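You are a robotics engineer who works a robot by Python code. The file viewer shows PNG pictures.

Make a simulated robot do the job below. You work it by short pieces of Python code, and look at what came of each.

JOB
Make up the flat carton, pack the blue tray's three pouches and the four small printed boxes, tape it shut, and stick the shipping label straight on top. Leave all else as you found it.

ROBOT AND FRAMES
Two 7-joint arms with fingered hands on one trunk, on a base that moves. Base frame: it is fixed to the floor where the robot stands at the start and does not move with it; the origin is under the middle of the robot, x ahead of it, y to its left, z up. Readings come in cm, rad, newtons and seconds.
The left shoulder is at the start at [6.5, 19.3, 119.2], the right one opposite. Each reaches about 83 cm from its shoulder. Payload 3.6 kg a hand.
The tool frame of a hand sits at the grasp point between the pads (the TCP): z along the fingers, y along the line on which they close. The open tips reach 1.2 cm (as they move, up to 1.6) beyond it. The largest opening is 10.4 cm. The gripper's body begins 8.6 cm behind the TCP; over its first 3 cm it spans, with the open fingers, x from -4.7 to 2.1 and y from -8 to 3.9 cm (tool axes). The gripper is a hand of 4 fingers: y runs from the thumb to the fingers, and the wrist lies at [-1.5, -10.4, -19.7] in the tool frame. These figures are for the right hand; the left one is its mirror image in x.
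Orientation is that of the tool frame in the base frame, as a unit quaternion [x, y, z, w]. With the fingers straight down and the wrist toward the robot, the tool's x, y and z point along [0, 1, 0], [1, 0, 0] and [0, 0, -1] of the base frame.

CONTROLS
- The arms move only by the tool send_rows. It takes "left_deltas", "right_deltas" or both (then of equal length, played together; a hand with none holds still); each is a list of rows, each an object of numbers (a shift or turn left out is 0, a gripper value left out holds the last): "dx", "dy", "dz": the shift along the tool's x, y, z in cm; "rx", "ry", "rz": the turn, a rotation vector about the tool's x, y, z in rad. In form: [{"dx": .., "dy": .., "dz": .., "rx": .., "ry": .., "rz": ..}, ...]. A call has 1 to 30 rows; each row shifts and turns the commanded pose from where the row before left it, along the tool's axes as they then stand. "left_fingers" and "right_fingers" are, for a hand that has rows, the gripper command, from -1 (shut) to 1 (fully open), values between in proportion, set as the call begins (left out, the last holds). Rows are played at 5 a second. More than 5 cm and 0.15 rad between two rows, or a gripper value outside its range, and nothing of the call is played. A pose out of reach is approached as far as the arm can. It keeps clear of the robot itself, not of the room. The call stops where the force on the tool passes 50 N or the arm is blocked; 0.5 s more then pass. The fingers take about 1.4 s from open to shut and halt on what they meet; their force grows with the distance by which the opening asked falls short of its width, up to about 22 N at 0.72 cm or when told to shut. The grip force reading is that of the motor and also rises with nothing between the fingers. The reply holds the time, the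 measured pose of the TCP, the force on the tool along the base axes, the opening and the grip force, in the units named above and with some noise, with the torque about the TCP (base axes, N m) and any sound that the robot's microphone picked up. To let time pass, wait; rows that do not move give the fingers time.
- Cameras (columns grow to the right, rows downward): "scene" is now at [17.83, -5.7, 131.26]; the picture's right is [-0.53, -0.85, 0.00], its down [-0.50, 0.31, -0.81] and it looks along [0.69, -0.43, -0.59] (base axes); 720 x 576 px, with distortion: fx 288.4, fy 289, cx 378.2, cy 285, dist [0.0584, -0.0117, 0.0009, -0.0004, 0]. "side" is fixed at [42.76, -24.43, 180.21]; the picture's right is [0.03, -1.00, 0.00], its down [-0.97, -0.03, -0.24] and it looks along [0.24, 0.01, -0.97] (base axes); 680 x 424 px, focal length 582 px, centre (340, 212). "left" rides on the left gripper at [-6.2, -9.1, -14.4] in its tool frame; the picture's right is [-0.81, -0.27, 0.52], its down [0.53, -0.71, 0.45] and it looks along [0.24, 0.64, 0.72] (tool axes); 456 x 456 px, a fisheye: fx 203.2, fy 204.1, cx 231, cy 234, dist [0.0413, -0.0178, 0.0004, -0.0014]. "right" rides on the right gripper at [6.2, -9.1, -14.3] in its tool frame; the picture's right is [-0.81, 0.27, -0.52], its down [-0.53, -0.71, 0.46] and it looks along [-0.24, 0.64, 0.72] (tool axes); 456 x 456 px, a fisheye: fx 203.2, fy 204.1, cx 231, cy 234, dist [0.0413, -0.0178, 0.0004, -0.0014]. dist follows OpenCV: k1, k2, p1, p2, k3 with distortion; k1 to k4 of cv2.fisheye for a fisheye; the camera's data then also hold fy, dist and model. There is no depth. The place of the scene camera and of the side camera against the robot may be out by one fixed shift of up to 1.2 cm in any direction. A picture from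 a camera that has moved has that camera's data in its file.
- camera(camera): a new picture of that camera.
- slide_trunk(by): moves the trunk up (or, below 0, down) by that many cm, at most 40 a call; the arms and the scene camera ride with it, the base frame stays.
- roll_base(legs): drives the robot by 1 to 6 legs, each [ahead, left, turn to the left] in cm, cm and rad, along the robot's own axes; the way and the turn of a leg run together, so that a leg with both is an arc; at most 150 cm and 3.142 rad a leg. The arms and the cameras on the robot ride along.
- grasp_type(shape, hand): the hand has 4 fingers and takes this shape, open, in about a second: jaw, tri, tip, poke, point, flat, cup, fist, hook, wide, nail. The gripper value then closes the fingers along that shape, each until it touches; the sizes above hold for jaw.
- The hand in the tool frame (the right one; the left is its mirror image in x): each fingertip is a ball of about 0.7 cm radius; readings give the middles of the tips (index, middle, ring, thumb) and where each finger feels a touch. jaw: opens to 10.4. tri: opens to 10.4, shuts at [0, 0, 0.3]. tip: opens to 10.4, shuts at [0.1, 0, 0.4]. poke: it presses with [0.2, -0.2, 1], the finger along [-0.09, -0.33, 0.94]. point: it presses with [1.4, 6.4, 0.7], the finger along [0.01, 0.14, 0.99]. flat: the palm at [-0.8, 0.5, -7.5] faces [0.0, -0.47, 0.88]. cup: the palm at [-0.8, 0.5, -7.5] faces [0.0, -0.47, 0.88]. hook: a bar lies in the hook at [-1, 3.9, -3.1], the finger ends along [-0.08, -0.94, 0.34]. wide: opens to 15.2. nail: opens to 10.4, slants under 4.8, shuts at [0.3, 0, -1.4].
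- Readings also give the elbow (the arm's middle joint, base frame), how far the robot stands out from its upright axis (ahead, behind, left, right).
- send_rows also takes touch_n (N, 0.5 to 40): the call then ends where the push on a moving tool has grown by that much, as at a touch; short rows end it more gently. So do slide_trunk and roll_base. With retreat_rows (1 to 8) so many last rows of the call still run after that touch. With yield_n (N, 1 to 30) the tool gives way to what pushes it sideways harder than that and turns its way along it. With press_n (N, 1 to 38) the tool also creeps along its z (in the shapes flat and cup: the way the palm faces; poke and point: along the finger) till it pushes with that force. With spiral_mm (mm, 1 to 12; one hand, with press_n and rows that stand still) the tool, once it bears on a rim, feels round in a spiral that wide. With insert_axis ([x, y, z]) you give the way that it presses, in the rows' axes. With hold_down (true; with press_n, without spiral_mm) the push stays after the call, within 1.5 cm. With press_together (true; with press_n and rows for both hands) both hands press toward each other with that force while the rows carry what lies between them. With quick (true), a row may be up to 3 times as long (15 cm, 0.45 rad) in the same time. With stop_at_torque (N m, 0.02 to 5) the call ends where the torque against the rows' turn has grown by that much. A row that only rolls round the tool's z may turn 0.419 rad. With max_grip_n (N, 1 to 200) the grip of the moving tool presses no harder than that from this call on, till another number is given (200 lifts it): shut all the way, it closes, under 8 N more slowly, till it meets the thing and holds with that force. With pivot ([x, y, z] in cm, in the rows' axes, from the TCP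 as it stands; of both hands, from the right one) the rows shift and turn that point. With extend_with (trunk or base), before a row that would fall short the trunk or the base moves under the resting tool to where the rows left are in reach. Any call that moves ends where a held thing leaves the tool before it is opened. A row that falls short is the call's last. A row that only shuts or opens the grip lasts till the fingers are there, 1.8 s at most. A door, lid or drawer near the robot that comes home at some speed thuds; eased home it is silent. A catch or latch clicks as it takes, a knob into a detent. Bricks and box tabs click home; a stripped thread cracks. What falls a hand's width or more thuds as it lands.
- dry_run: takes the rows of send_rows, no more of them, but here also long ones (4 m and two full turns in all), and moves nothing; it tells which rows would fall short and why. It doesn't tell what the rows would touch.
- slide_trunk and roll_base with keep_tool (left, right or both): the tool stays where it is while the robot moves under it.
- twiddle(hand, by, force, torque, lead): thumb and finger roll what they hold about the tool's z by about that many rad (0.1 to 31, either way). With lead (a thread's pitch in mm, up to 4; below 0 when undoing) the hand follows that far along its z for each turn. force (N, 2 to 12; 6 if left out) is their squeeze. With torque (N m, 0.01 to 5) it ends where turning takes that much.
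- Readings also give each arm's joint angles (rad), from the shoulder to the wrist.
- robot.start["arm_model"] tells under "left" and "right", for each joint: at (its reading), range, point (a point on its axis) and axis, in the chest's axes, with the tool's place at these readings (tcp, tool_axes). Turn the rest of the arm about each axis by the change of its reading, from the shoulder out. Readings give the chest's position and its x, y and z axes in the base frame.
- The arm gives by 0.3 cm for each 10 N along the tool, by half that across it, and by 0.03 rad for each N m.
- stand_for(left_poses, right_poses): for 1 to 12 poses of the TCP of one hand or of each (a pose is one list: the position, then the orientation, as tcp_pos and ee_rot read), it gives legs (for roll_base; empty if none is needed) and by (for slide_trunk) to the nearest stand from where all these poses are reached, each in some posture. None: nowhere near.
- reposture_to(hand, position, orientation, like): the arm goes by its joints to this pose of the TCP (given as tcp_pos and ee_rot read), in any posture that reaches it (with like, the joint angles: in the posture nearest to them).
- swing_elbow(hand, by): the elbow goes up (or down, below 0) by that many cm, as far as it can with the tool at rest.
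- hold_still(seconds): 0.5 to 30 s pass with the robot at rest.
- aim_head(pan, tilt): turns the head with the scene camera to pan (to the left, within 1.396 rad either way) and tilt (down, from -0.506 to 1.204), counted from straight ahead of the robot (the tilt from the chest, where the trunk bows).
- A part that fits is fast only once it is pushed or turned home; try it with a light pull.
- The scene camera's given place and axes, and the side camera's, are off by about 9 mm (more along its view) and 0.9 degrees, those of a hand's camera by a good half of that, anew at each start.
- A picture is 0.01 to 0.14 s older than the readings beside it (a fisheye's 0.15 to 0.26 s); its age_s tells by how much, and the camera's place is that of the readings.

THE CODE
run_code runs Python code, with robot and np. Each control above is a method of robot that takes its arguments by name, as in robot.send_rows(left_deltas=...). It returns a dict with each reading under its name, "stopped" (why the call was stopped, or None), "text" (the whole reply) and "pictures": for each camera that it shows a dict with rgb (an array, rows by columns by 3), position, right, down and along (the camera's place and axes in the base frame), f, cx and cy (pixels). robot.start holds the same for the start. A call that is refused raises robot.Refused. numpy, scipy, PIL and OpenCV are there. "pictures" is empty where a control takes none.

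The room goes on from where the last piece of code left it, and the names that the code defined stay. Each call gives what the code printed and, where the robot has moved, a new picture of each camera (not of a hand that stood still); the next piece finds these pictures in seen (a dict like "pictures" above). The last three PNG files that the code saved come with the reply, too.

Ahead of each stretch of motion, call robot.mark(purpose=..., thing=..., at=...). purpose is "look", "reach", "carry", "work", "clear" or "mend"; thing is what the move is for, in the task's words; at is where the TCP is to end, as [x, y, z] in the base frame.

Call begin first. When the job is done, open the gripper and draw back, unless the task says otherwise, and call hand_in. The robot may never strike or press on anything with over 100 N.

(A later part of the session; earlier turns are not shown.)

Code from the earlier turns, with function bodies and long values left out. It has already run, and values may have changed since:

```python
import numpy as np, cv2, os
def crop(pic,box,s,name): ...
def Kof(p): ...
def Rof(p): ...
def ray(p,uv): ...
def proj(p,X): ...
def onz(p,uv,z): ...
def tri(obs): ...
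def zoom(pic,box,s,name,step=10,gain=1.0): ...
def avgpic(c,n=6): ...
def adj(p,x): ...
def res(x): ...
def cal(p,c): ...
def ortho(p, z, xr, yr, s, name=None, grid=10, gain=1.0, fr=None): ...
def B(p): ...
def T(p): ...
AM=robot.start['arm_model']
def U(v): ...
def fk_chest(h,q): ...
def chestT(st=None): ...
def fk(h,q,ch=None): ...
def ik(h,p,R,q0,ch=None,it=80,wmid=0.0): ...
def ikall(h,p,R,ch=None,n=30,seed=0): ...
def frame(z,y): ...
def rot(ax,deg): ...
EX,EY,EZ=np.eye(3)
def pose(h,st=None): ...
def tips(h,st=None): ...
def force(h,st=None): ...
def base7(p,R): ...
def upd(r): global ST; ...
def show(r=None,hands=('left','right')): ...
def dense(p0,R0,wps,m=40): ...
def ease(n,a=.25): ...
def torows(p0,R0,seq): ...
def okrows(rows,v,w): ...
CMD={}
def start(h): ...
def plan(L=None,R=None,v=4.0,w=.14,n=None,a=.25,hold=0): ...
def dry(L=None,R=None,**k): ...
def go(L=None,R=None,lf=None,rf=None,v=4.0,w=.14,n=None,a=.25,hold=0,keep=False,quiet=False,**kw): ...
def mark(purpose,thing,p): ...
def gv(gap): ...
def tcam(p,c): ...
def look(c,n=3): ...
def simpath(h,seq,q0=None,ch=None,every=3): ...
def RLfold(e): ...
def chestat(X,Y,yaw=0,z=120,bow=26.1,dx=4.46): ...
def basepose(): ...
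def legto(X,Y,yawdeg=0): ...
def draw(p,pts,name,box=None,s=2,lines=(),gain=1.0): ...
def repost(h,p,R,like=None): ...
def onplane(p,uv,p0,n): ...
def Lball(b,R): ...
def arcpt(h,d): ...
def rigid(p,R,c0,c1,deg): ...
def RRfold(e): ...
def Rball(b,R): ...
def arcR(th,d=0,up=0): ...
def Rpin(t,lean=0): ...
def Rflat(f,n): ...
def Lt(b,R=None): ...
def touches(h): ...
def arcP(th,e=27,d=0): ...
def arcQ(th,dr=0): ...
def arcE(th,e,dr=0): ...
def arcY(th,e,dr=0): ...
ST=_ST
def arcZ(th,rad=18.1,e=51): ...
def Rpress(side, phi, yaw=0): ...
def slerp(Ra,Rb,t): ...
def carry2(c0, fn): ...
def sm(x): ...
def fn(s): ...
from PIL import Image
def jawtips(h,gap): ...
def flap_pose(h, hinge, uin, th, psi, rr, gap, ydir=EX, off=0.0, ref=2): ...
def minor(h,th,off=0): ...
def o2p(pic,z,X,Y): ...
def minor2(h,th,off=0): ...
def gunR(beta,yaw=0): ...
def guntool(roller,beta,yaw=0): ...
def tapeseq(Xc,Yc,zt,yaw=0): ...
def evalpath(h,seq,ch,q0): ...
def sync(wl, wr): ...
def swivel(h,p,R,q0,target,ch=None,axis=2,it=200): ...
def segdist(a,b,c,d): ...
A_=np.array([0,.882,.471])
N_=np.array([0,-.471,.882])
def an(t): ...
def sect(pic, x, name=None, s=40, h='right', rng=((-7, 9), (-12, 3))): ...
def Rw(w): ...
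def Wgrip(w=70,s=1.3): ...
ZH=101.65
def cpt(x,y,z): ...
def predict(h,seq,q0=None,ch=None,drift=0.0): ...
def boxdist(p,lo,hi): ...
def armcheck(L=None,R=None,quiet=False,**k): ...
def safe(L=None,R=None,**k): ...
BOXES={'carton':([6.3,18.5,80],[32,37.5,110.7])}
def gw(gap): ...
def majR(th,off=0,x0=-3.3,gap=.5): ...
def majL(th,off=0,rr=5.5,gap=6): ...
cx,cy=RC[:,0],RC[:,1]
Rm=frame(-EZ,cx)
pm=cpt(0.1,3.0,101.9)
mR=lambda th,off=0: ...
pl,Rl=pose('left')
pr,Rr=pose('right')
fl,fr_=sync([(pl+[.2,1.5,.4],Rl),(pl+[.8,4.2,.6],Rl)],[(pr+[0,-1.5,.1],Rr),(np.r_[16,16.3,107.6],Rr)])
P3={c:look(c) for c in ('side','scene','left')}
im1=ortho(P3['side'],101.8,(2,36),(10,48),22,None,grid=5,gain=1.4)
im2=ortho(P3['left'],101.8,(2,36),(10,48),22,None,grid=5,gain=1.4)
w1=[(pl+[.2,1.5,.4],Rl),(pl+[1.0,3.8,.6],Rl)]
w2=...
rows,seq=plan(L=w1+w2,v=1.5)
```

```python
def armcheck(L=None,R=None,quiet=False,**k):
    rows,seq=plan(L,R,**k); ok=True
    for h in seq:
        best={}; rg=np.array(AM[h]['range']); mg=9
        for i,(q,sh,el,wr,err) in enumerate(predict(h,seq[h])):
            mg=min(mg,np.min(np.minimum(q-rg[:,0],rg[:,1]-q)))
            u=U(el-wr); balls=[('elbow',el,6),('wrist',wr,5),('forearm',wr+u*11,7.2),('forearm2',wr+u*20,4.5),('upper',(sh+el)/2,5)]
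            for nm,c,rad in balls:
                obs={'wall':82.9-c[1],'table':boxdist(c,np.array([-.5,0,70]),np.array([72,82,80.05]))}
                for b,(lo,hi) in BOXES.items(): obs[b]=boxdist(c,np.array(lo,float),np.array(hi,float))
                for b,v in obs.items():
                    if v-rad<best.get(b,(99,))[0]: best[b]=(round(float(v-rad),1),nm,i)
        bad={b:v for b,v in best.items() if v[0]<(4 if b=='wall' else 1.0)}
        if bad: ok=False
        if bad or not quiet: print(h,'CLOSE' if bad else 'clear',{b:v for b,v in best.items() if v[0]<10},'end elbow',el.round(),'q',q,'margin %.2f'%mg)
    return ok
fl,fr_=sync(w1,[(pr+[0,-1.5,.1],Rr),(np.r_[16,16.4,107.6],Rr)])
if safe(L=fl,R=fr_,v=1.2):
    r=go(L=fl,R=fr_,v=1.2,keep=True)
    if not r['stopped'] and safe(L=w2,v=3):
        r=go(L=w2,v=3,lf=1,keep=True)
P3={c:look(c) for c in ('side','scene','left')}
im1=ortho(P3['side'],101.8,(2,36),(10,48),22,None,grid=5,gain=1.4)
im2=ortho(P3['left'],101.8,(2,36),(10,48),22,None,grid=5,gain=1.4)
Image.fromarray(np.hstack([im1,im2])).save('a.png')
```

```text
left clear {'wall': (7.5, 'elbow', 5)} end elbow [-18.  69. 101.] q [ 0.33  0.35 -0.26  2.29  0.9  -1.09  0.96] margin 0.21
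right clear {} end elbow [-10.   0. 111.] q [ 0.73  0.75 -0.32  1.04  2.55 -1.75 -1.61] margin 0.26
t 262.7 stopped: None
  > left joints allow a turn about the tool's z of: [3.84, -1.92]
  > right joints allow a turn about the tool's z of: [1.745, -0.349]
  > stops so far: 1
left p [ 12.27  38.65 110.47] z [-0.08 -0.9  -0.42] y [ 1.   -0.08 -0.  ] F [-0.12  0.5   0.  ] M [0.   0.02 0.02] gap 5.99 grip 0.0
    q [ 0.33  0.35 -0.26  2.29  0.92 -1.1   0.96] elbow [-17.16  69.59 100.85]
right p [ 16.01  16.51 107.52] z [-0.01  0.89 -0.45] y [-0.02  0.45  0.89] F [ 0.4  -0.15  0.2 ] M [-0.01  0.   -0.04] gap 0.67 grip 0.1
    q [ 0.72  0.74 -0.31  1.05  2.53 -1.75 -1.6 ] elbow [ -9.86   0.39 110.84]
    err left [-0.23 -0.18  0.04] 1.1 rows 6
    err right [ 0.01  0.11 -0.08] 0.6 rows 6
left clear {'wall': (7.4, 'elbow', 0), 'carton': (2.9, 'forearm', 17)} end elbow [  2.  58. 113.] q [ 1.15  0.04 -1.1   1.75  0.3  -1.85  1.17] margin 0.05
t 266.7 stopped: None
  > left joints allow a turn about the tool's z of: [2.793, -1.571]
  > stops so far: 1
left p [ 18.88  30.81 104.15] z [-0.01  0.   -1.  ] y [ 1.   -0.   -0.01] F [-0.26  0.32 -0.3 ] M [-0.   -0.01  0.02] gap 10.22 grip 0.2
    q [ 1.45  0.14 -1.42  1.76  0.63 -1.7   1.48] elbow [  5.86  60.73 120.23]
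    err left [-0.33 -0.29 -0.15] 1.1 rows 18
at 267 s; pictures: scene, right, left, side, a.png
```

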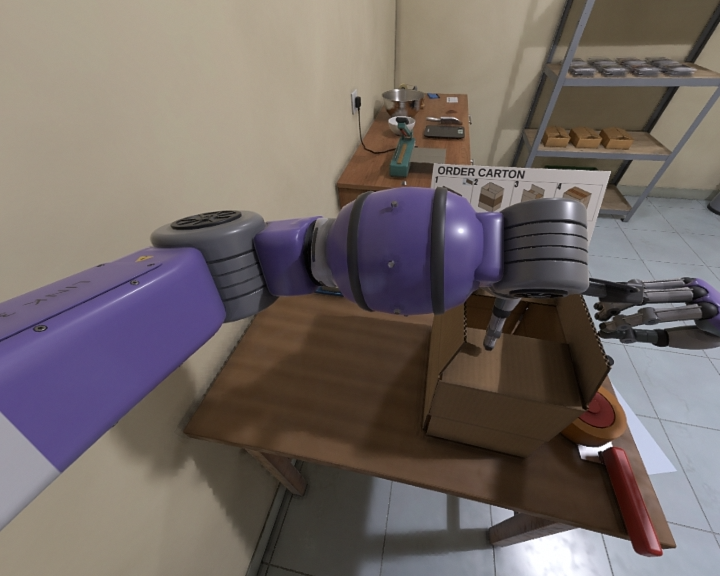

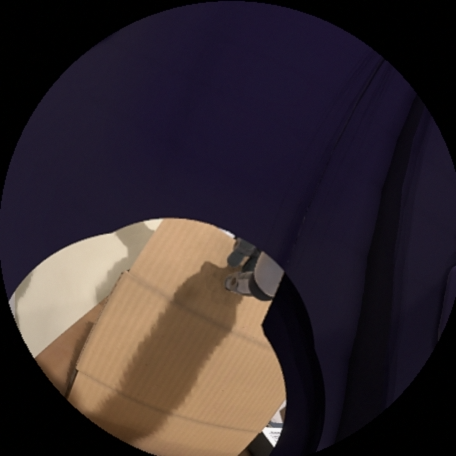

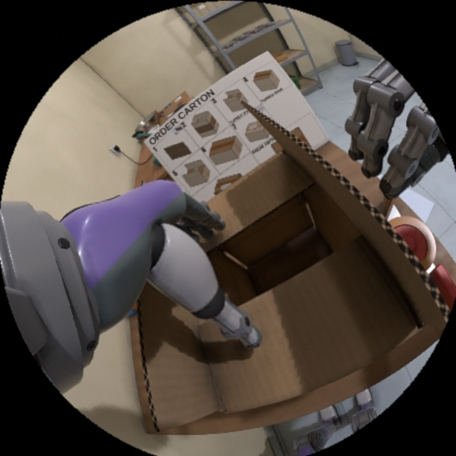

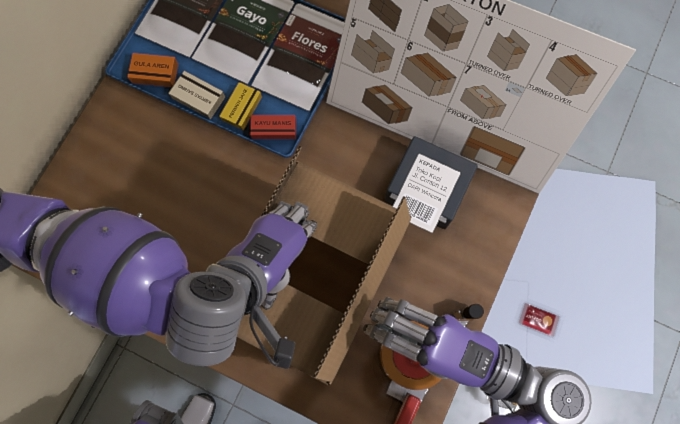

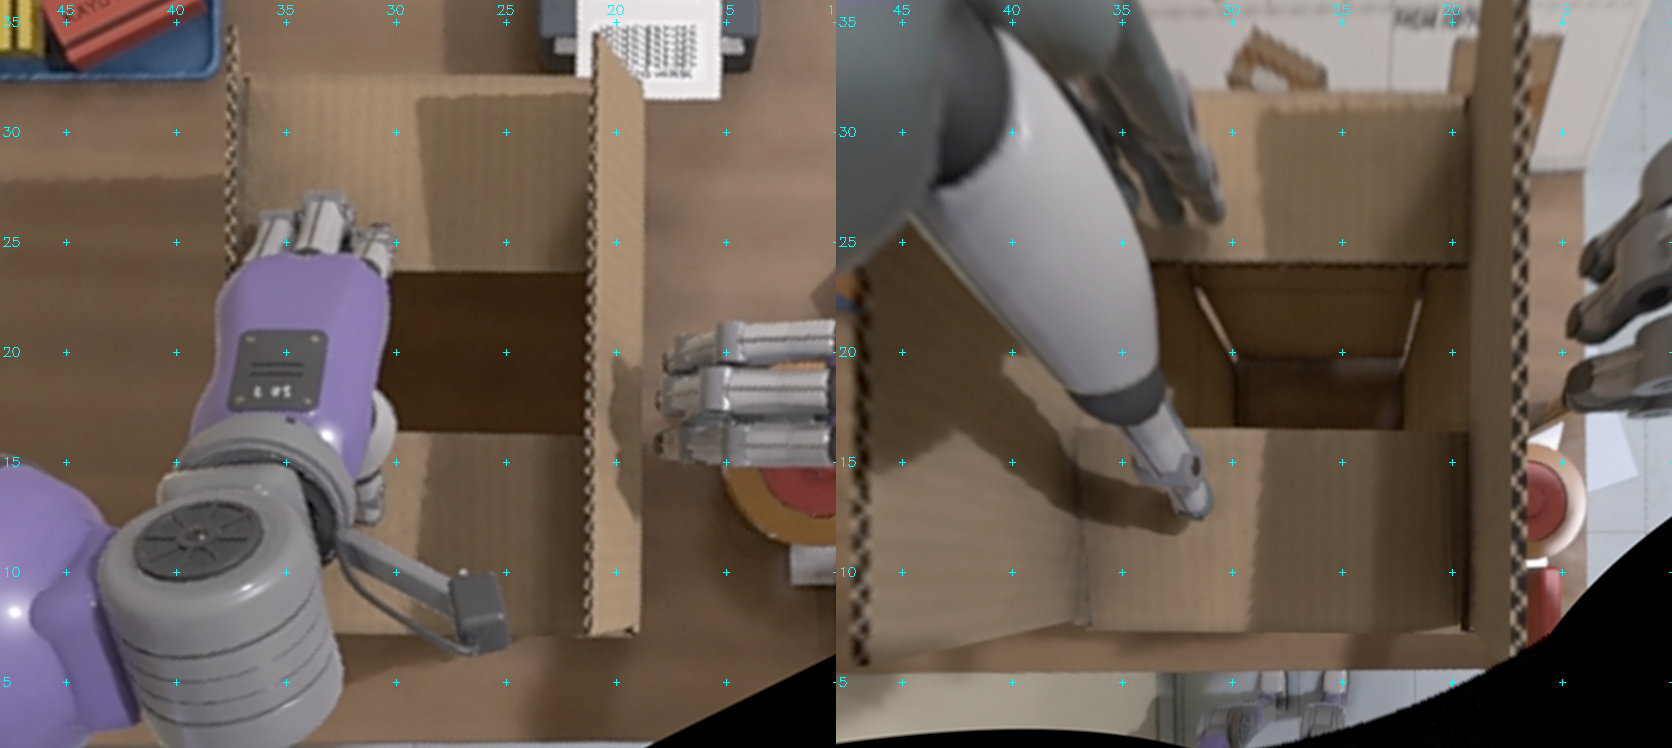

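```python
def armcheck(L=None,R=None,quiet=False,**k):
    rows,seq=plan(L,R,**k); ok=True
    for h in seq:
        best={}; rg=np.array(AM[h]['range']); ends=[]
        for d in (0,.3):
          for i,(q,sh,el,wr,err) in enumerate(predict(h,seq[h],drift=d)):
            u=U(el-wr); balls=[('elbow',el,6),('wrist',wr,5),('forearm',wr+u*11,7.2),('forearm2',wr+u*20,4.5),('upper',(sh+el)/2,5)]
            for nm,c,rad in balls:
                obs={'wall':82.9-c[1]+(2 if d else 0),'table':boxdist(c,np.array([-.5,0,70]),np.array([72,82,80.05]))}
                for b,(lo,hi) in BOXES.items(): obs[b]=boxdist(c,np.array(lo,float),np.array(hi,float))
                for b,v in obs.items():
                    if v-rad<best.get(b,(99,))[0]: best[b]=(round(float(v-rad),1),nm,i)
          ends.append(el.round().tolist())
        bad={b:v for b,v in best.items() if v[0]<(4 if b=='wall' else 1.0)}
        if bad: ok=False
        if bad or not quiet: print(h,'CLOSE' if bad else 'clear',{b:v for b,v in best.items() if v[0]<10},'end elbow',ends,'q',q)
    return ok
CY=-0.2; CC=np.array([19.3,28.15,0]); RC=rot(EZ,CY); cx,cy=RC[:,0],RC[:,1]; CMD.clear()
Rm=frame(-EZ,cx); pm=cpt(0,2.8,101.55)
def majR2(th,off=0,x0=-3.3,gap=.5):
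    psi=np.interp(th,[10,30,90],[24,26,44]); rr=np.interp(th,[10,45,90],[5.7,5.6,5.3]); t=np.radians(th); p=np.radians(psi); uin=cy
    e=np.sin(t)*uin+np.cos(t)*EZ; n=-np.cos(t)*uin+np.sin(t)*EZ
    R=frame(np.cos(p)*uin-np.sin(p)*EZ,np.sin(p)*uin+np.cos(p)*EZ); b=jawtips('right',gap)@R.T
    return cpt(x0,-9.12,ZH)-cx*(b[3]@cx)+e*(rr-b[3]@e)+n*(0.15+0.75+off-(b@n).min()),R
mark('work','carton bottom flaps',majR2(88)[0])
fl,fr_=sync([(pm,Rm)],[majR2(13,.2)])
r=go(L=fl,R=fr_,v=.9,keep=True)
wr=[majR2(t) for t in (20,30,40,50,60)]
if not r['stopped'] and safe(R=wr,v=.8):
    r=go(R=wr,v=.8,a=.1,keep=True,touch_n=7)
P3={c:look(c) for c in ('side','left')}
im1=ortho(P3['side'],101.8,(2,36),(10,48),22,None,grid=5,gain=1.4)
im2=ortho(P3['left'],101.8,(2,36),(10,48),22,None,grid=5,gain=1.4)
Image.fromarray(np.hstack([im1,im2])).save('a.png')
```

```text
t 267.9 stopped: None
  > left_touch: [-, [0.77, 6.21, 1.17], -, [-0.02, -6.1, 0.83]]
  > right_touch: [[0.93, 1.0, 1.2], -, -, -]
  > left joints allow a turn about the tool's z of: [2.793, -1.571]
  > right joints allow a turn about the tool's z of: [1.571, -0.698]
  > stops so far: 1
left p [ 19.26  30.96 101.54] z [-0.  0. -1.] y [ 1.   -0.01 -0.  ] F [-0.91  1.01  2.7 ] M [ 0.05  0.02 -0.03] gap 9.64 grip 0.0
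    q [ 1.41  0.14 -1.45  1.73  0.58 -1.65  1.48] elbow [  5.39  61.   119.03]
right p [ 15.9   18.83 108.61] z [ 0.    0.91 -0.41] y [0.   0.41 0.91] F [-0.15 -0.62  0.  ] M [0.01 0.   0.01] gap 0.66 grip 0.0
    q [ 0.66  0.75 -0.3   1.18  2.59 -1.63 -1.58] elbow [-11.33   0.27 110.11]
    err left [-0.05  0.01 -0.01] 0.2 rows 4
    err right [-0.07 -0.1  -0.02] 0.2 rows 4
right clear {'carton': (8.5, 'forearm', 11)} end elbow [[-12.0, 0.0, 110.0], [-11.0, 5.0, 106.0]] q [ 0.59  0.55 -0.05  1.36  2.15 -1.63 -1.38]
t 271.3 stopped: None
  > left_touch: [-, [0.7, 6.17, 1.1], -, [-0.52, -6.17, 0.84]]
  > right_touch: [-, [-1.41, 1.04, 1.06], -, -]
  > right joints allow a turn about the tool's z of: [1.396, -1.745]
  > stops so far: 1
right p [ 16.04  23.48 106.23] z [ 0.    0.82 -0.57] y [-0.    0.57  0.82] F [-0.5  -1.55  0.4 ] M [-0.   -0.02 -0.03] gap 0.63 grip 0.1
    q [ 0.63  0.72 -0.31  1.36  2.38 -1.48 -1.51] elbow [-11.26   1.38 109.22]
    err right [ 0.05 -0.23  0.02] 0.2 rows 11
at 272 s; pictures: scene, right, left, side, a.png
```

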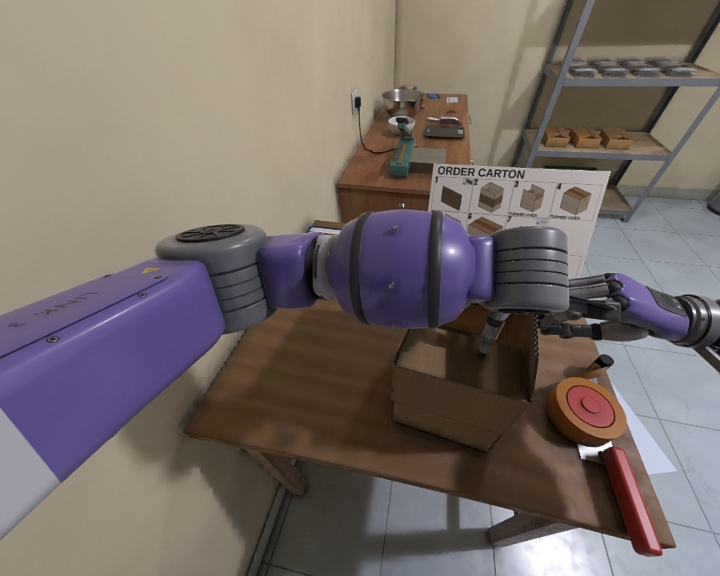

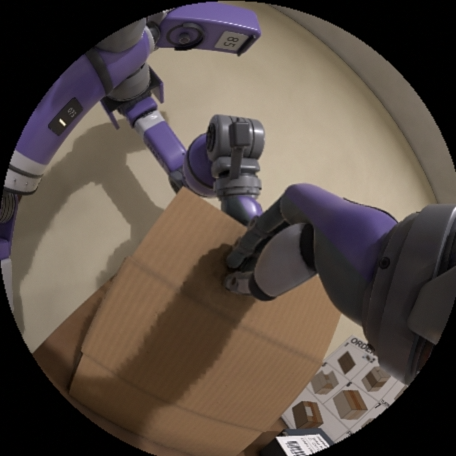

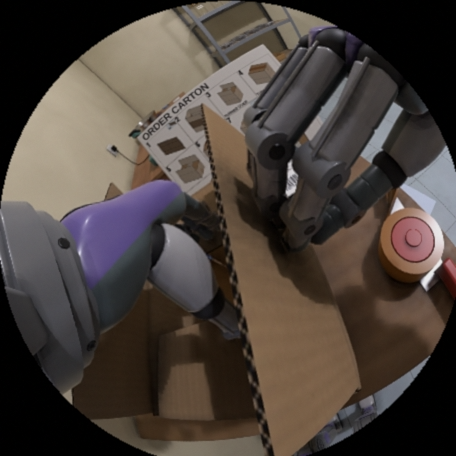

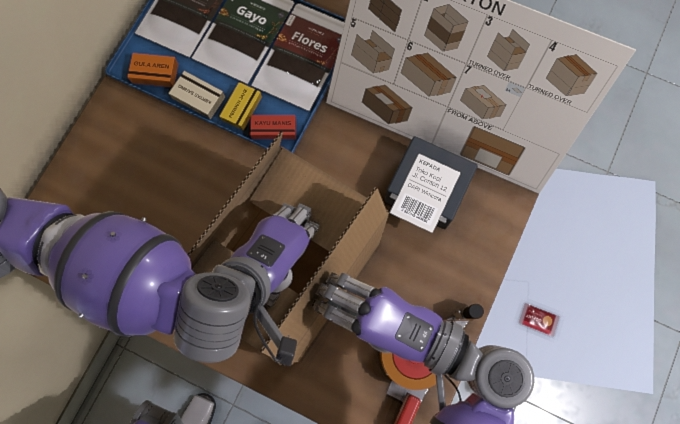

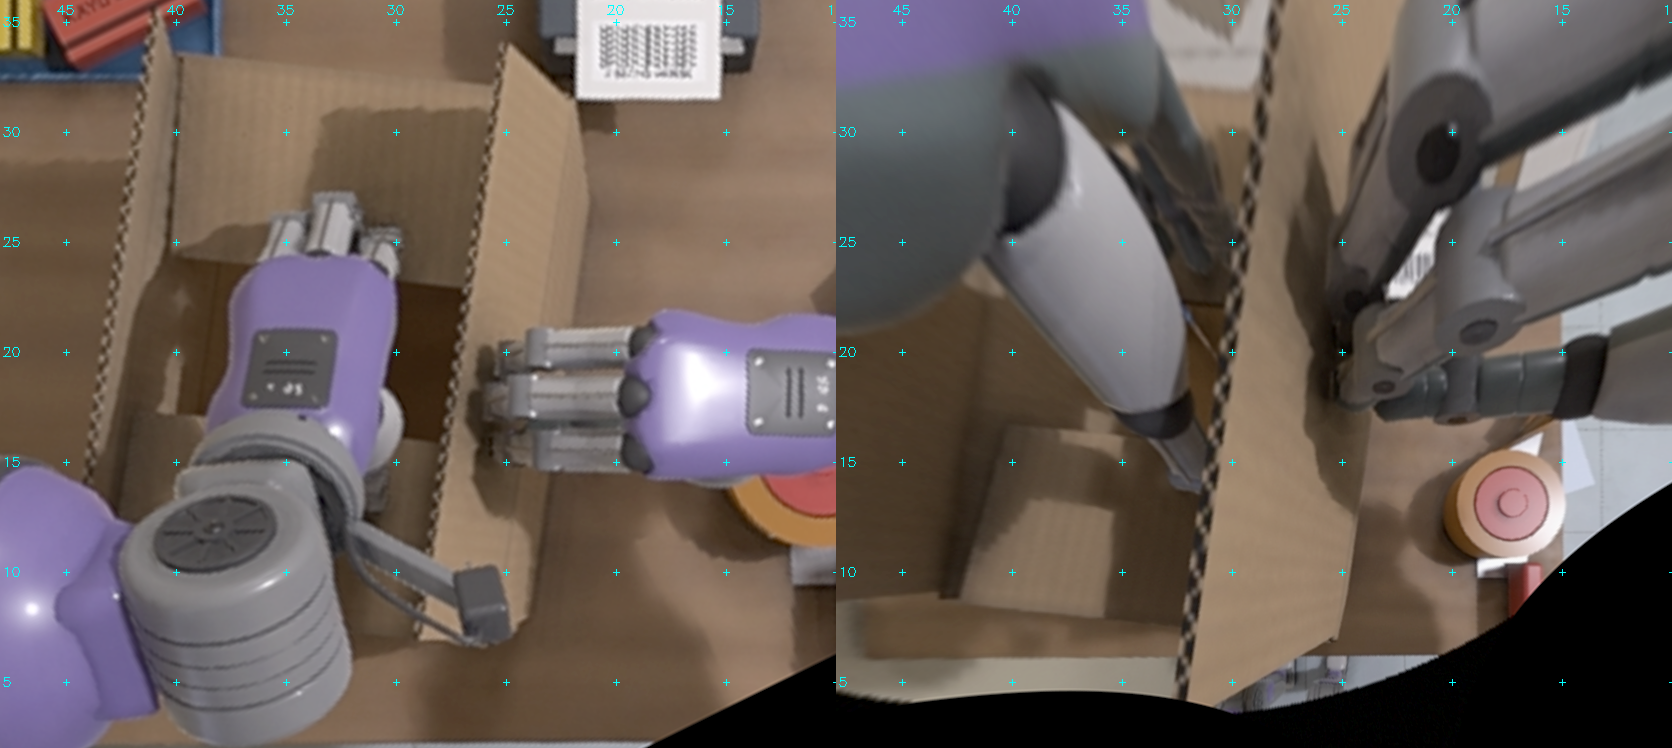

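```python
CY=-6.8; CC=np.array([20.0,32.45,0]); RC=rot(EZ,CY); cx,cy=RC[:,0],RC[:,1]
Rm=frame(-EZ,cx); pm=cpt(0,0.6,98.7)
def majR2(th,off=0,x0=-1.2,gap=.5):
    psi=np.interp(th,[10,30,90],[27,30,44]); rr=np.interp(th,[15,55,90],[6.4,5.5,5.2]); t=np.radians(th); p=np.radians(psi); uin=cy
    e=np.sin(t)*uin+np.cos(t)*EZ; n=-np.cos(t)*uin+np.sin(t)*EZ
    R=frame(np.cos(p)*uin-np.sin(p)*EZ,np.sin(p)*uin+np.cos(p)*EZ); b=jawtips('right',gap)@R.T
    return cpt(x0,-9.12,ZH)-cx*(b[3]@cx)+e*(rr-b[3]@e)+n*(0.15+0.75+off-(b@n).min()),R
pl,Rl=start('left'); pr,Rr=start('right')
wl=[(pl+[0,0,1.3],Rl),(cpt(0,.6,102.9),Rm),(cpt(0,.6,101.5),Rm),(pm,Rm)]
wr=[(pr+[0,-1.6,0],Rr),majR2(15,1.2),majR2(15,.9),majR2(16,.3)]
print([w[0] for w in wr])
fl,fr_=sync(wl,wr)
mark('mend','carton bottom flaps',pm)
if safe(L=fl,R=fr_,v=1.2):
    r=go(L=fl,R=fr_,v=1.2,keep=True,hold=2)
P3={c:look(c) for c in ('side','left')}
im1=ortho(P3['side'],101.8,(2,36),(10,48),22,None,grid=5,gain=1.4)
im2=ortho(P3['left'],101.8,(2,36),(10,48),22,None,grid=5,gain=1.4)
Image.fromarray(np.hstack([im1,im2])).save('a.png')
```

```text
[array([ 15.98,  22.12, 106.21]), array([ 17.65,  22.87, 109.58]), array([ 17.68,  23.16, 109.51]), array([ 17.77,  23.87, 109.32])]
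left clear {'carton': (2.7, 'wrist', 12)} end elbow [[5.0, 64.0, 118.0], [5.0, 64.0, 118.0]] q [ 1.38  0.24 -1.49  1.75  0.56 -1.49  1.37]
right clear {'carton': (7.9, 'forearm', 12)} end elbow [[-12.0, 1.0, 108.0], [-12.0, 6.0, 105.0]] q [ 0.57  0.48  0.05  1.41  2.17 -1.54 -1.33]
t 275.7 stopped: None
  > left_mean force: [0.66, -0.74, 2.57]
  > left_touch: [-, [0.84, 6.22, 1.17], -, [-0.16, -6.75, 0.56]]
  > right_mean force: [0.11, -0.28, 0.09]
  > left joints allow a turn about the tool's z of: [2.618, -1.222]
  > right joints allow a turn about the tool's z of: [1.396, -1.745]
  > stops so far: 1
left p [19.89 33.15 98.7 ] z [ 0. -0. -1.] y [ 0.99 -0.12  0.  ] F [ 0.43 -0.68  2.8 ] M [ 0.01 -0.02 -0.02] gap 9.86 grip 0.1
    q [ 1.37  0.25 -1.48  1.76  0.56 -1.49  1.37] elbow [  4.46  64.28 118.04]
right p [ 17.92  23.73 109.16] z [ 0.1   0.88 -0.46] y [0.06 0.46 0.89] F [-0.08  0.18  0.3 ] M [ 0.05  0.01 -0.02] gap 0.68 grip 0.0
    q [ 0.59  0.68 -0.22  1.4   2.44 -1.38 -1.48] elbow [-12.01   1.62 108.2 ]
    err left [-0.18  0.1   0.  ] 0.3 rows 15
    err right [ 0.15 -0.15 -0.16] 0.5 rows 15
at 276 s; pictures: scene, right, left, side, a.png
```

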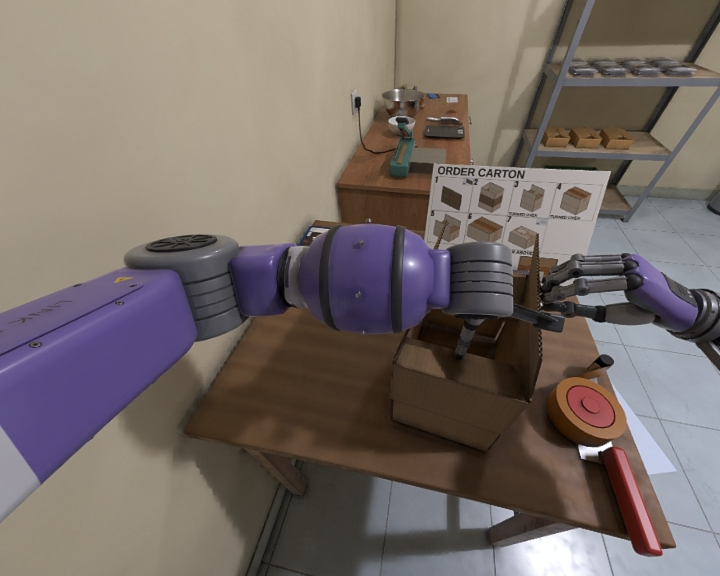

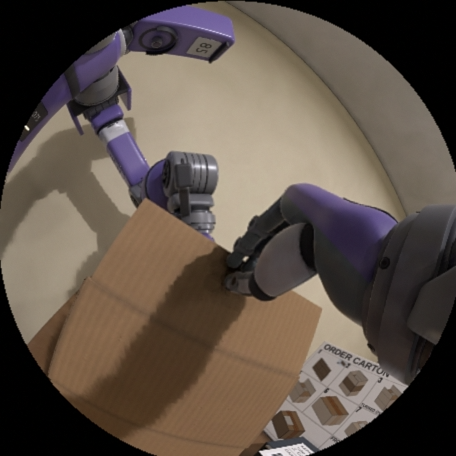

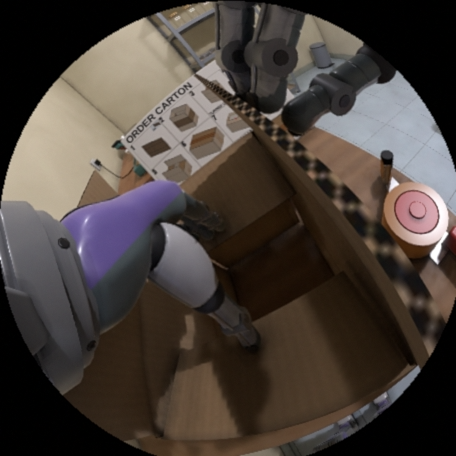

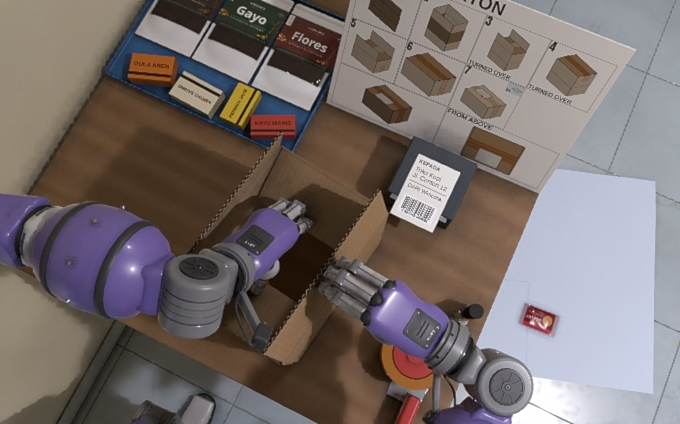

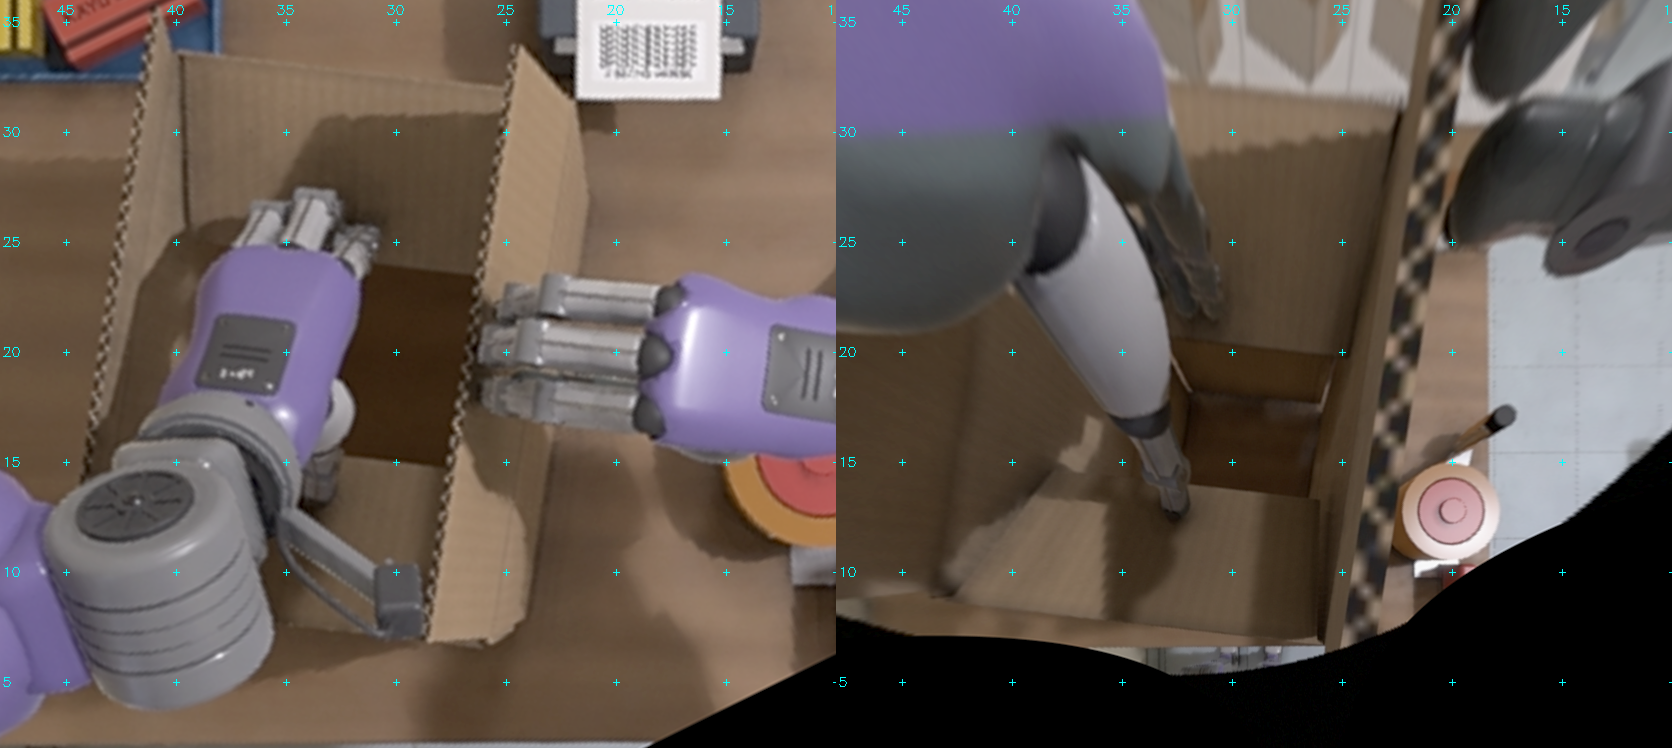

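```python
wr=[majR2(t) for t in (20,28,36,45,54)]
mark('work','carton bottom long flap',wr[-1][0])
if safe(R=wr,v=.7,quiet=True):
    r=go(R=wr,v=.7,a=.1,keep=True,touch_n=7,hold=2)
P3={c:look(c) for c in ('side','left')}
im1=ortho(P3['side'],101.8,(2,36),(10,48),22,None,grid=5,gain=1.4)
im2=ortho(P3['left'],101.8,(2,36),(10,48),22,None,grid=5,gain=1.4)
Image.fromarray(np.hstack([im1,im2])).save('a.png')
```

```text
Traceback (most recent call last):
  File "code113", line 3, in <module>
    if safe(R=wr,v=.7,quiet=True):
       ~~~~^^^^^^^^^^^^^^^^^^^^^^
  File "code99", line 31, in safe
    def safe(L=None,R=None,**k): return armcheck(L,R,**k) & dry(L,R,quiet=True,**k)
                                                            ~~~^^^^^^^^^^^^^^^^^^^^
TypeError: dry() got multiple values for keyword argument 'quiet'
at 276 s; pictures: none, as the robot has not moved
```

```python
def safe(L=None,R=None,quiet=False,**k): return armcheck(L,R,quiet=quiet,**k) & dry(L,R,quiet=True,**k)
if safe(R=wr,v=.7,quiet=True):
    r=go(R=wr,v=.7,a=.1,keep=True,touch_n=7,hold=2)
P3={c:look(c) for c in ('side','left')}
im1=ortho(P3['side'],101.8,(2,36),(10,48),22,None,grid=5,gain=1.4)
im2=ortho(P3['left'],101.8,(2,36),(10,48),22,None,grid=5,gain=1.4)
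Image.fromarray(np.hstack([im1,im2])).save('a.png')
```

```text
t 278.6 stopped: None
  > left_mean force: [0.9, 0.64, 2.04]
  > left_touch: [-, [0.7, 6.24, 1.13], -, [-0.33, -7.1, 0.42]]
  > right_mean force: [-2.23, -2.84, 4.89]
  > right_touch: [-, [-1.13, 0.73, 1.11], -, -]
  > right joints allow a turn about the tool's z of: [1.047, -1.92]
  > stops so far: 1
right p [ 18.26  27.57 106.84] z [ 0.1   0.81 -0.58] y [0.07 0.58 0.81] F [-0.61 -3.92  5.  ] M [ 0.07 -0.06 -0.05] gap 0.64 grip 0.0
    q [ 0.62  0.68 -0.34  1.47  2.32 -1.26 -1.45] elbow [-11.84   1.91 108.15]
    err right [ 0.02 -0.24  0.19] 0.2 rows 11
at 279 s; pictures: scene, right, side, a.png
```

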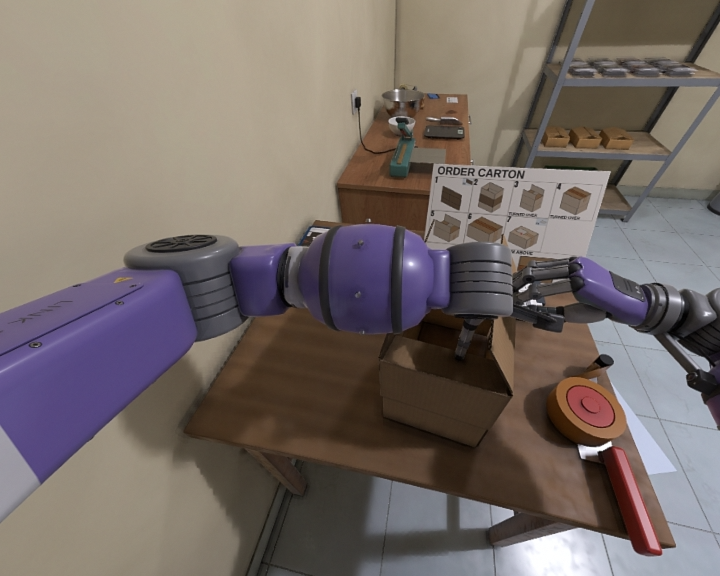

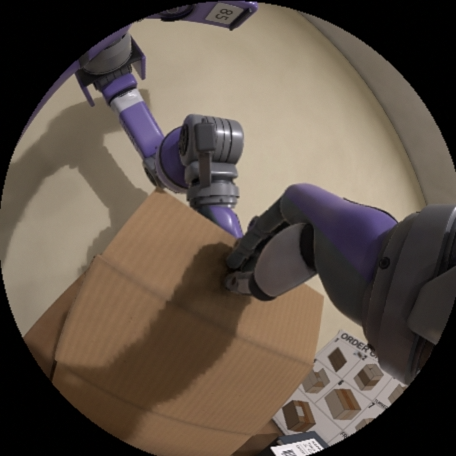

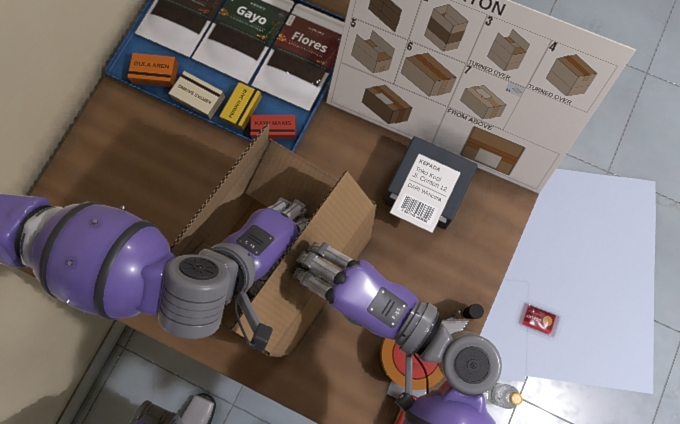

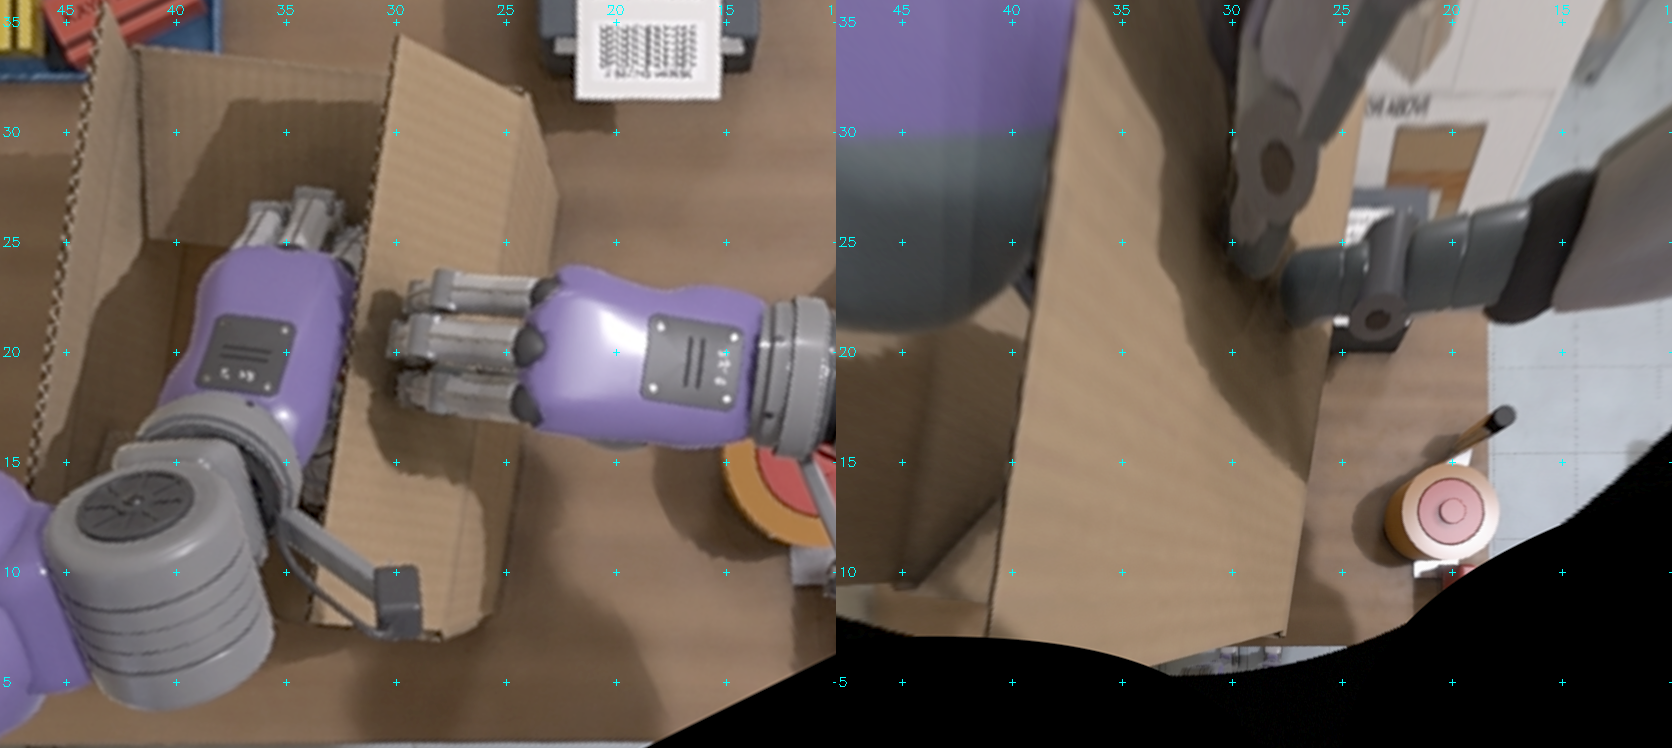

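```python
CY=-8.6; CC=np.array([20.5,35.0,0]); RC=rot(EZ,CY); cx,cy=RC[:,0],RC[:,1]
pl,Rl=start('left')
r=go(L=[(pl+cy*2.8,Rl)],v=.9,keep=True,hold=2)
print(force('right'))
pr,Rr=start('right'); t=tips('right'); print((t-cpt(0,-9.12,ZH))@np.stack([cx,cy,EZ],1))
P3={c:look(c) for c in ('side','left')}
im1=ortho(P3['side'],101.8,(2,36),(14,52),22,None,grid=5,gain=1.4)
im2=ortho(P3['left'],101.8,(2,36),(14,52),22,None,grid=5,gain=1.4)
Image.fromarray(np.hstack([im1,im2])).save('a.png')
```

```text
t 280.3 stopped: None
  > left_mean force: [0.16, -1.06, 2.87]
  > left_touch: [[-0.98, 6.52, 0.72], [0.75, 6.2, 1.18], -, [-0.37, -7.21, 0.14]]
  > right_mean force: [-0.2, -0.13, 0.17]
  > right_touch: [[0.23, 1.08, 1.06], -, -, -]
  > left joints allow a turn about the tool's z of: [2.618, -1.396]
  > stops so far: 1
left p [20.33 35.69 98.88] z [ 0. -0. -1.] y [ 0.99 -0.12  0.  ] F [ 0.3  -0.41  2.5 ] M [-0.03  0.03 -0.01] gap 10.01 grip 0.1
    q [ 1.36  0.33 -1.46  1.81  0.56 -1.47  1.34] elbow [  3.9   66.76 117.83]
    err left [-0.16 -0.12  0.18] 0.3 rows 6
[ 0.36 -0.06  0.5 ]
[[-1.66  2.48  5.53]
 [ 0.01  2.37  5.52]
 [ 1.66  2.35  5.79]
 [-1.07  1.14  3.91]]
at 280 s; pictures: scene, left, side, a.png
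```

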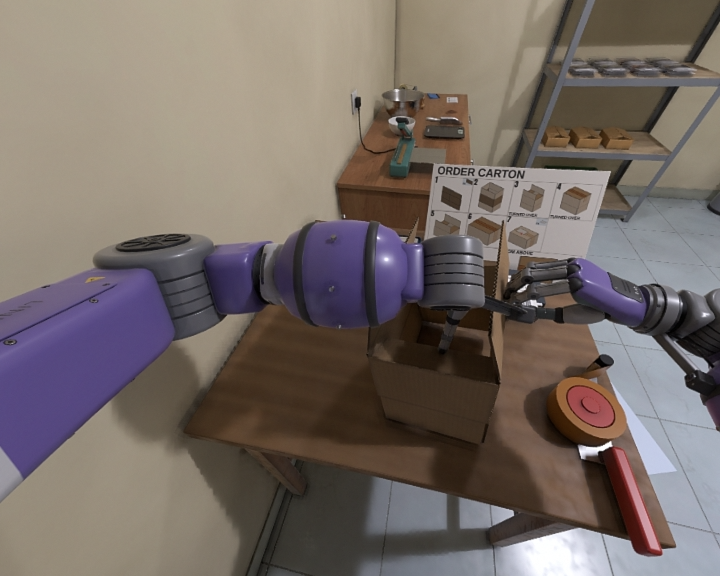

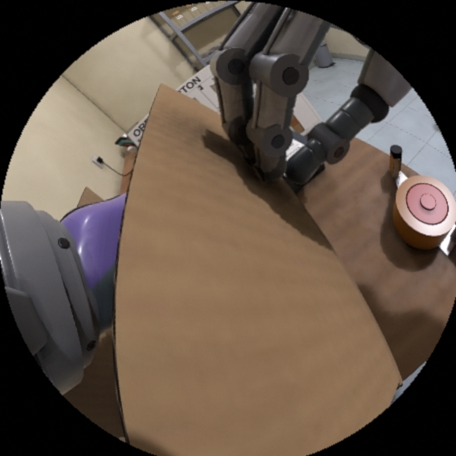

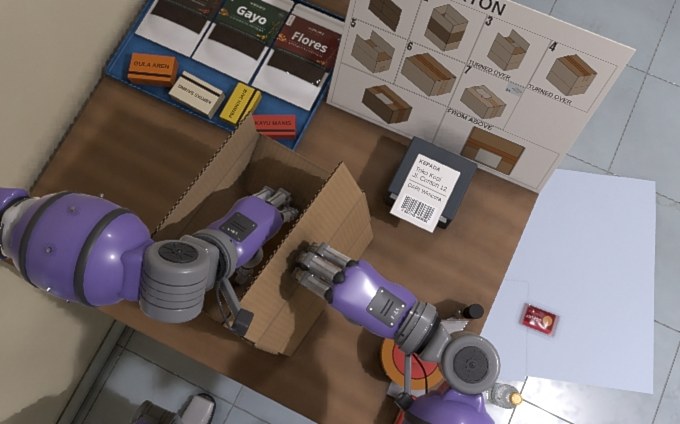

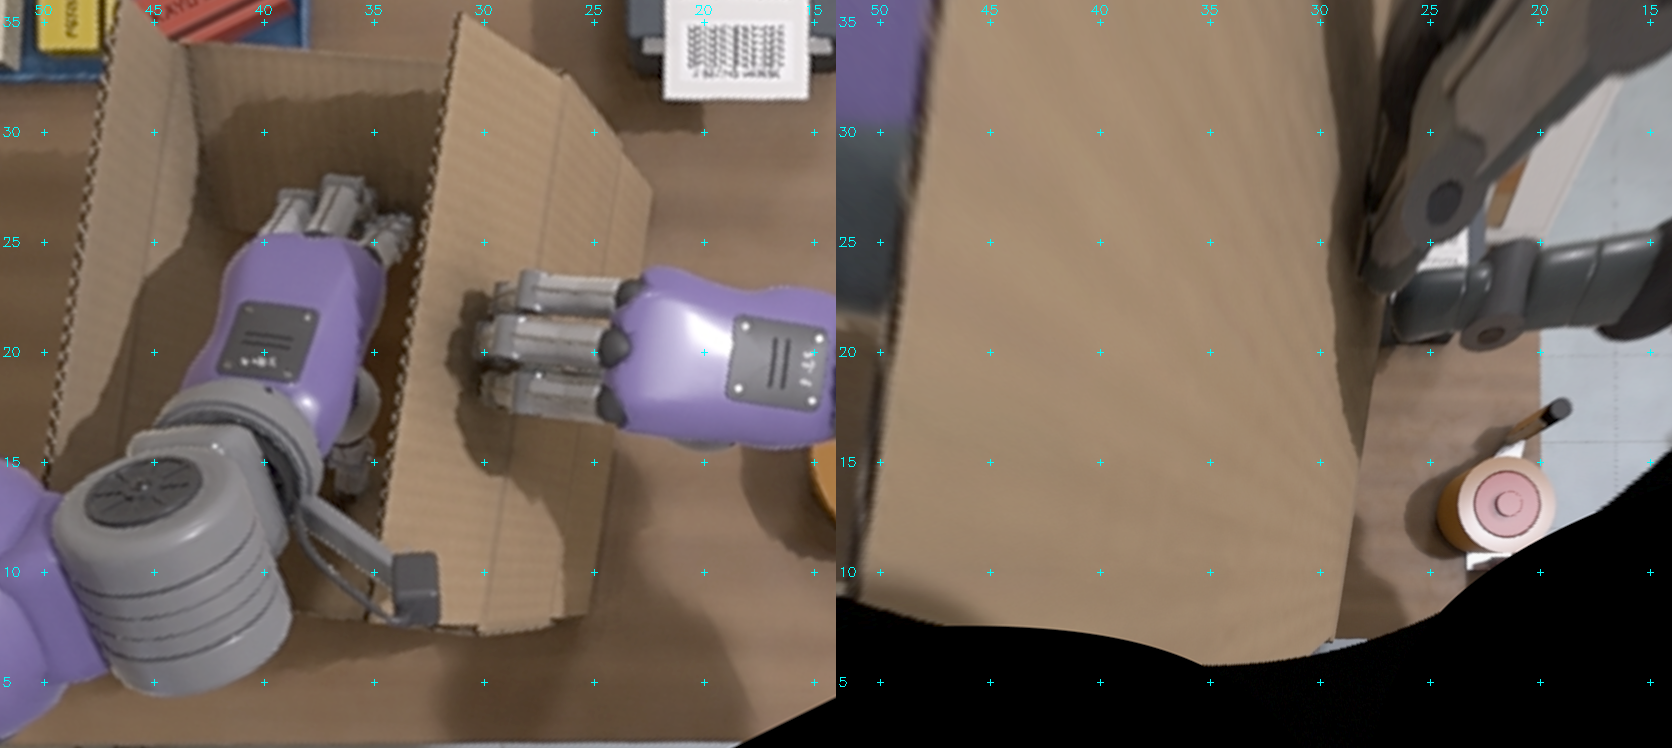

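```python
def flatpose(h,pt,a,n,acon=7.1,xcon=-0.2,under=-5.7):
    R=Rflat(a,n); c=np.array([xcon if h=='right' else -xcon,0,0])+A_*acon+N_*under
    return np.array(pt)-R@c,R
def adir(yaw,pitch): return rot(EZ,-yaw)@(np.cos(np.radians(pitch))*cy-np.sin(np.radians(pitch))*EZ)
pf,Rf=flatpose('right',cpt(9.3,-7.0,113.5),adir(22,8),-EZ)
print(pf,Rf[:,2],Rf[:,1])
pr,Rr=start('right')
wr=[(pr+[0.5,-3,1.2],Rr),(pf,Rf)]
BOXES={'carton':([6,25,80],[34,46,110.7])}
mark('mend','carton bottom long flap',pf)
if safe(R=wr,v=2.5):
    r=go(R=wr,v=2.5)
    if not r['stopped']:
        r=upd(robot.grasp_type(shape='flat',hand='right')); show(r)
print(an(ST['right_fingertips'])); print(tips('right'))
P3={c:look(c) for c in ('side','left','right','scene')}
im1=ortho(P3['side'],101.8,(2,38),(14,52),22,None,grid=5,gain=1.4)
im2=ortho(P3['scene'],101.8,(2,38),(14,52),22,None,grid=5,gain=1.4)
Image.fromarray(np.hstack([im1,im2])).save('a.png')
zoom(P3['right'],(0,0,456,456),2,'b.png',gain=1.3)
```

```text
[ 24.49  20.06 108.84] [ 0.17  0.3  -0.94] [0.48 0.81 0.34]
right clear {} end elbow [[-9.0, -4.0, 117.0], [-9.0, -2.0, 115.0]] q [ 0.85  0.86 -0.4   1.66  1.64 -1.16 -0.7 ]
t 282.3 stopped: None
  > left_touch: [-, [0.88, 6.13, 1.22], -, [0.02, -6.63, 0.52]]
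  > right joints allow a turn about the tool's z of: [3.316, -2.443]
  > stops so far: 1
right p [ 24.56  19.9  108.67] z [ 0.17  0.3  -0.94] y [0.48 0.8  0.34] F [ 0.49 -0.1   0.4 ] M [-0.01 -0.    0.01] gap 0.57 grip 0.0
    q [ 0.94  0.96 -0.59  1.65  1.76 -1.03 -0.72] elbow [ -9.52  -3.78 117.65]
    err right [ 0.07 -0.16 -0.17] 0.6 rows 8
t 283.2 stopped: None
  > left_touch: [-, [1.59, 6.21, 1.18], -, [-0.06, -6.84, 0.35]]
  > stops so far: 1
left p [20.46 35.84 98.71] z [ 0. -0. -1.] y [ 0.99 -0.12  0.  ] F [1.84 0.08 2.2 ] M [ 0.03  0.03 -0.03] gap 10.02 grip 0.0
    q [ 1.36  0.33 -1.47  1.8   0.56 -1.47  1.34] elbow [  3.74  67.04 117.94]
right p [ 24.54  19.92 108.68] z [ 0.17  0.3  -0.94] y [0.48 0.81 0.35] F [ 0.22 -0.23  0.6 ] M [-0.02 -0.02  0.01] gap 9.61 grip 0.1
    q [ 0.94  0.96 -0.59  1.65  1.77 -1.03 -0.72] elbow [ -9.51  -3.76 117.43]
[[ 1.11  7.26 -6.52]
 [-1.04  8.26 -5.85]
 [-3.26  7.21 -5.83]
 [ 4.4   2.55 -6.64]]
[[ 27.75  27.4  114.16]
 [ 30.05  27.09 113.34]
 [ 31.43  25.06 113.45]
 [ 22.55  25.09 114.96]]
at 283 s; pictures: scene, right, side, a.png, b.png
```

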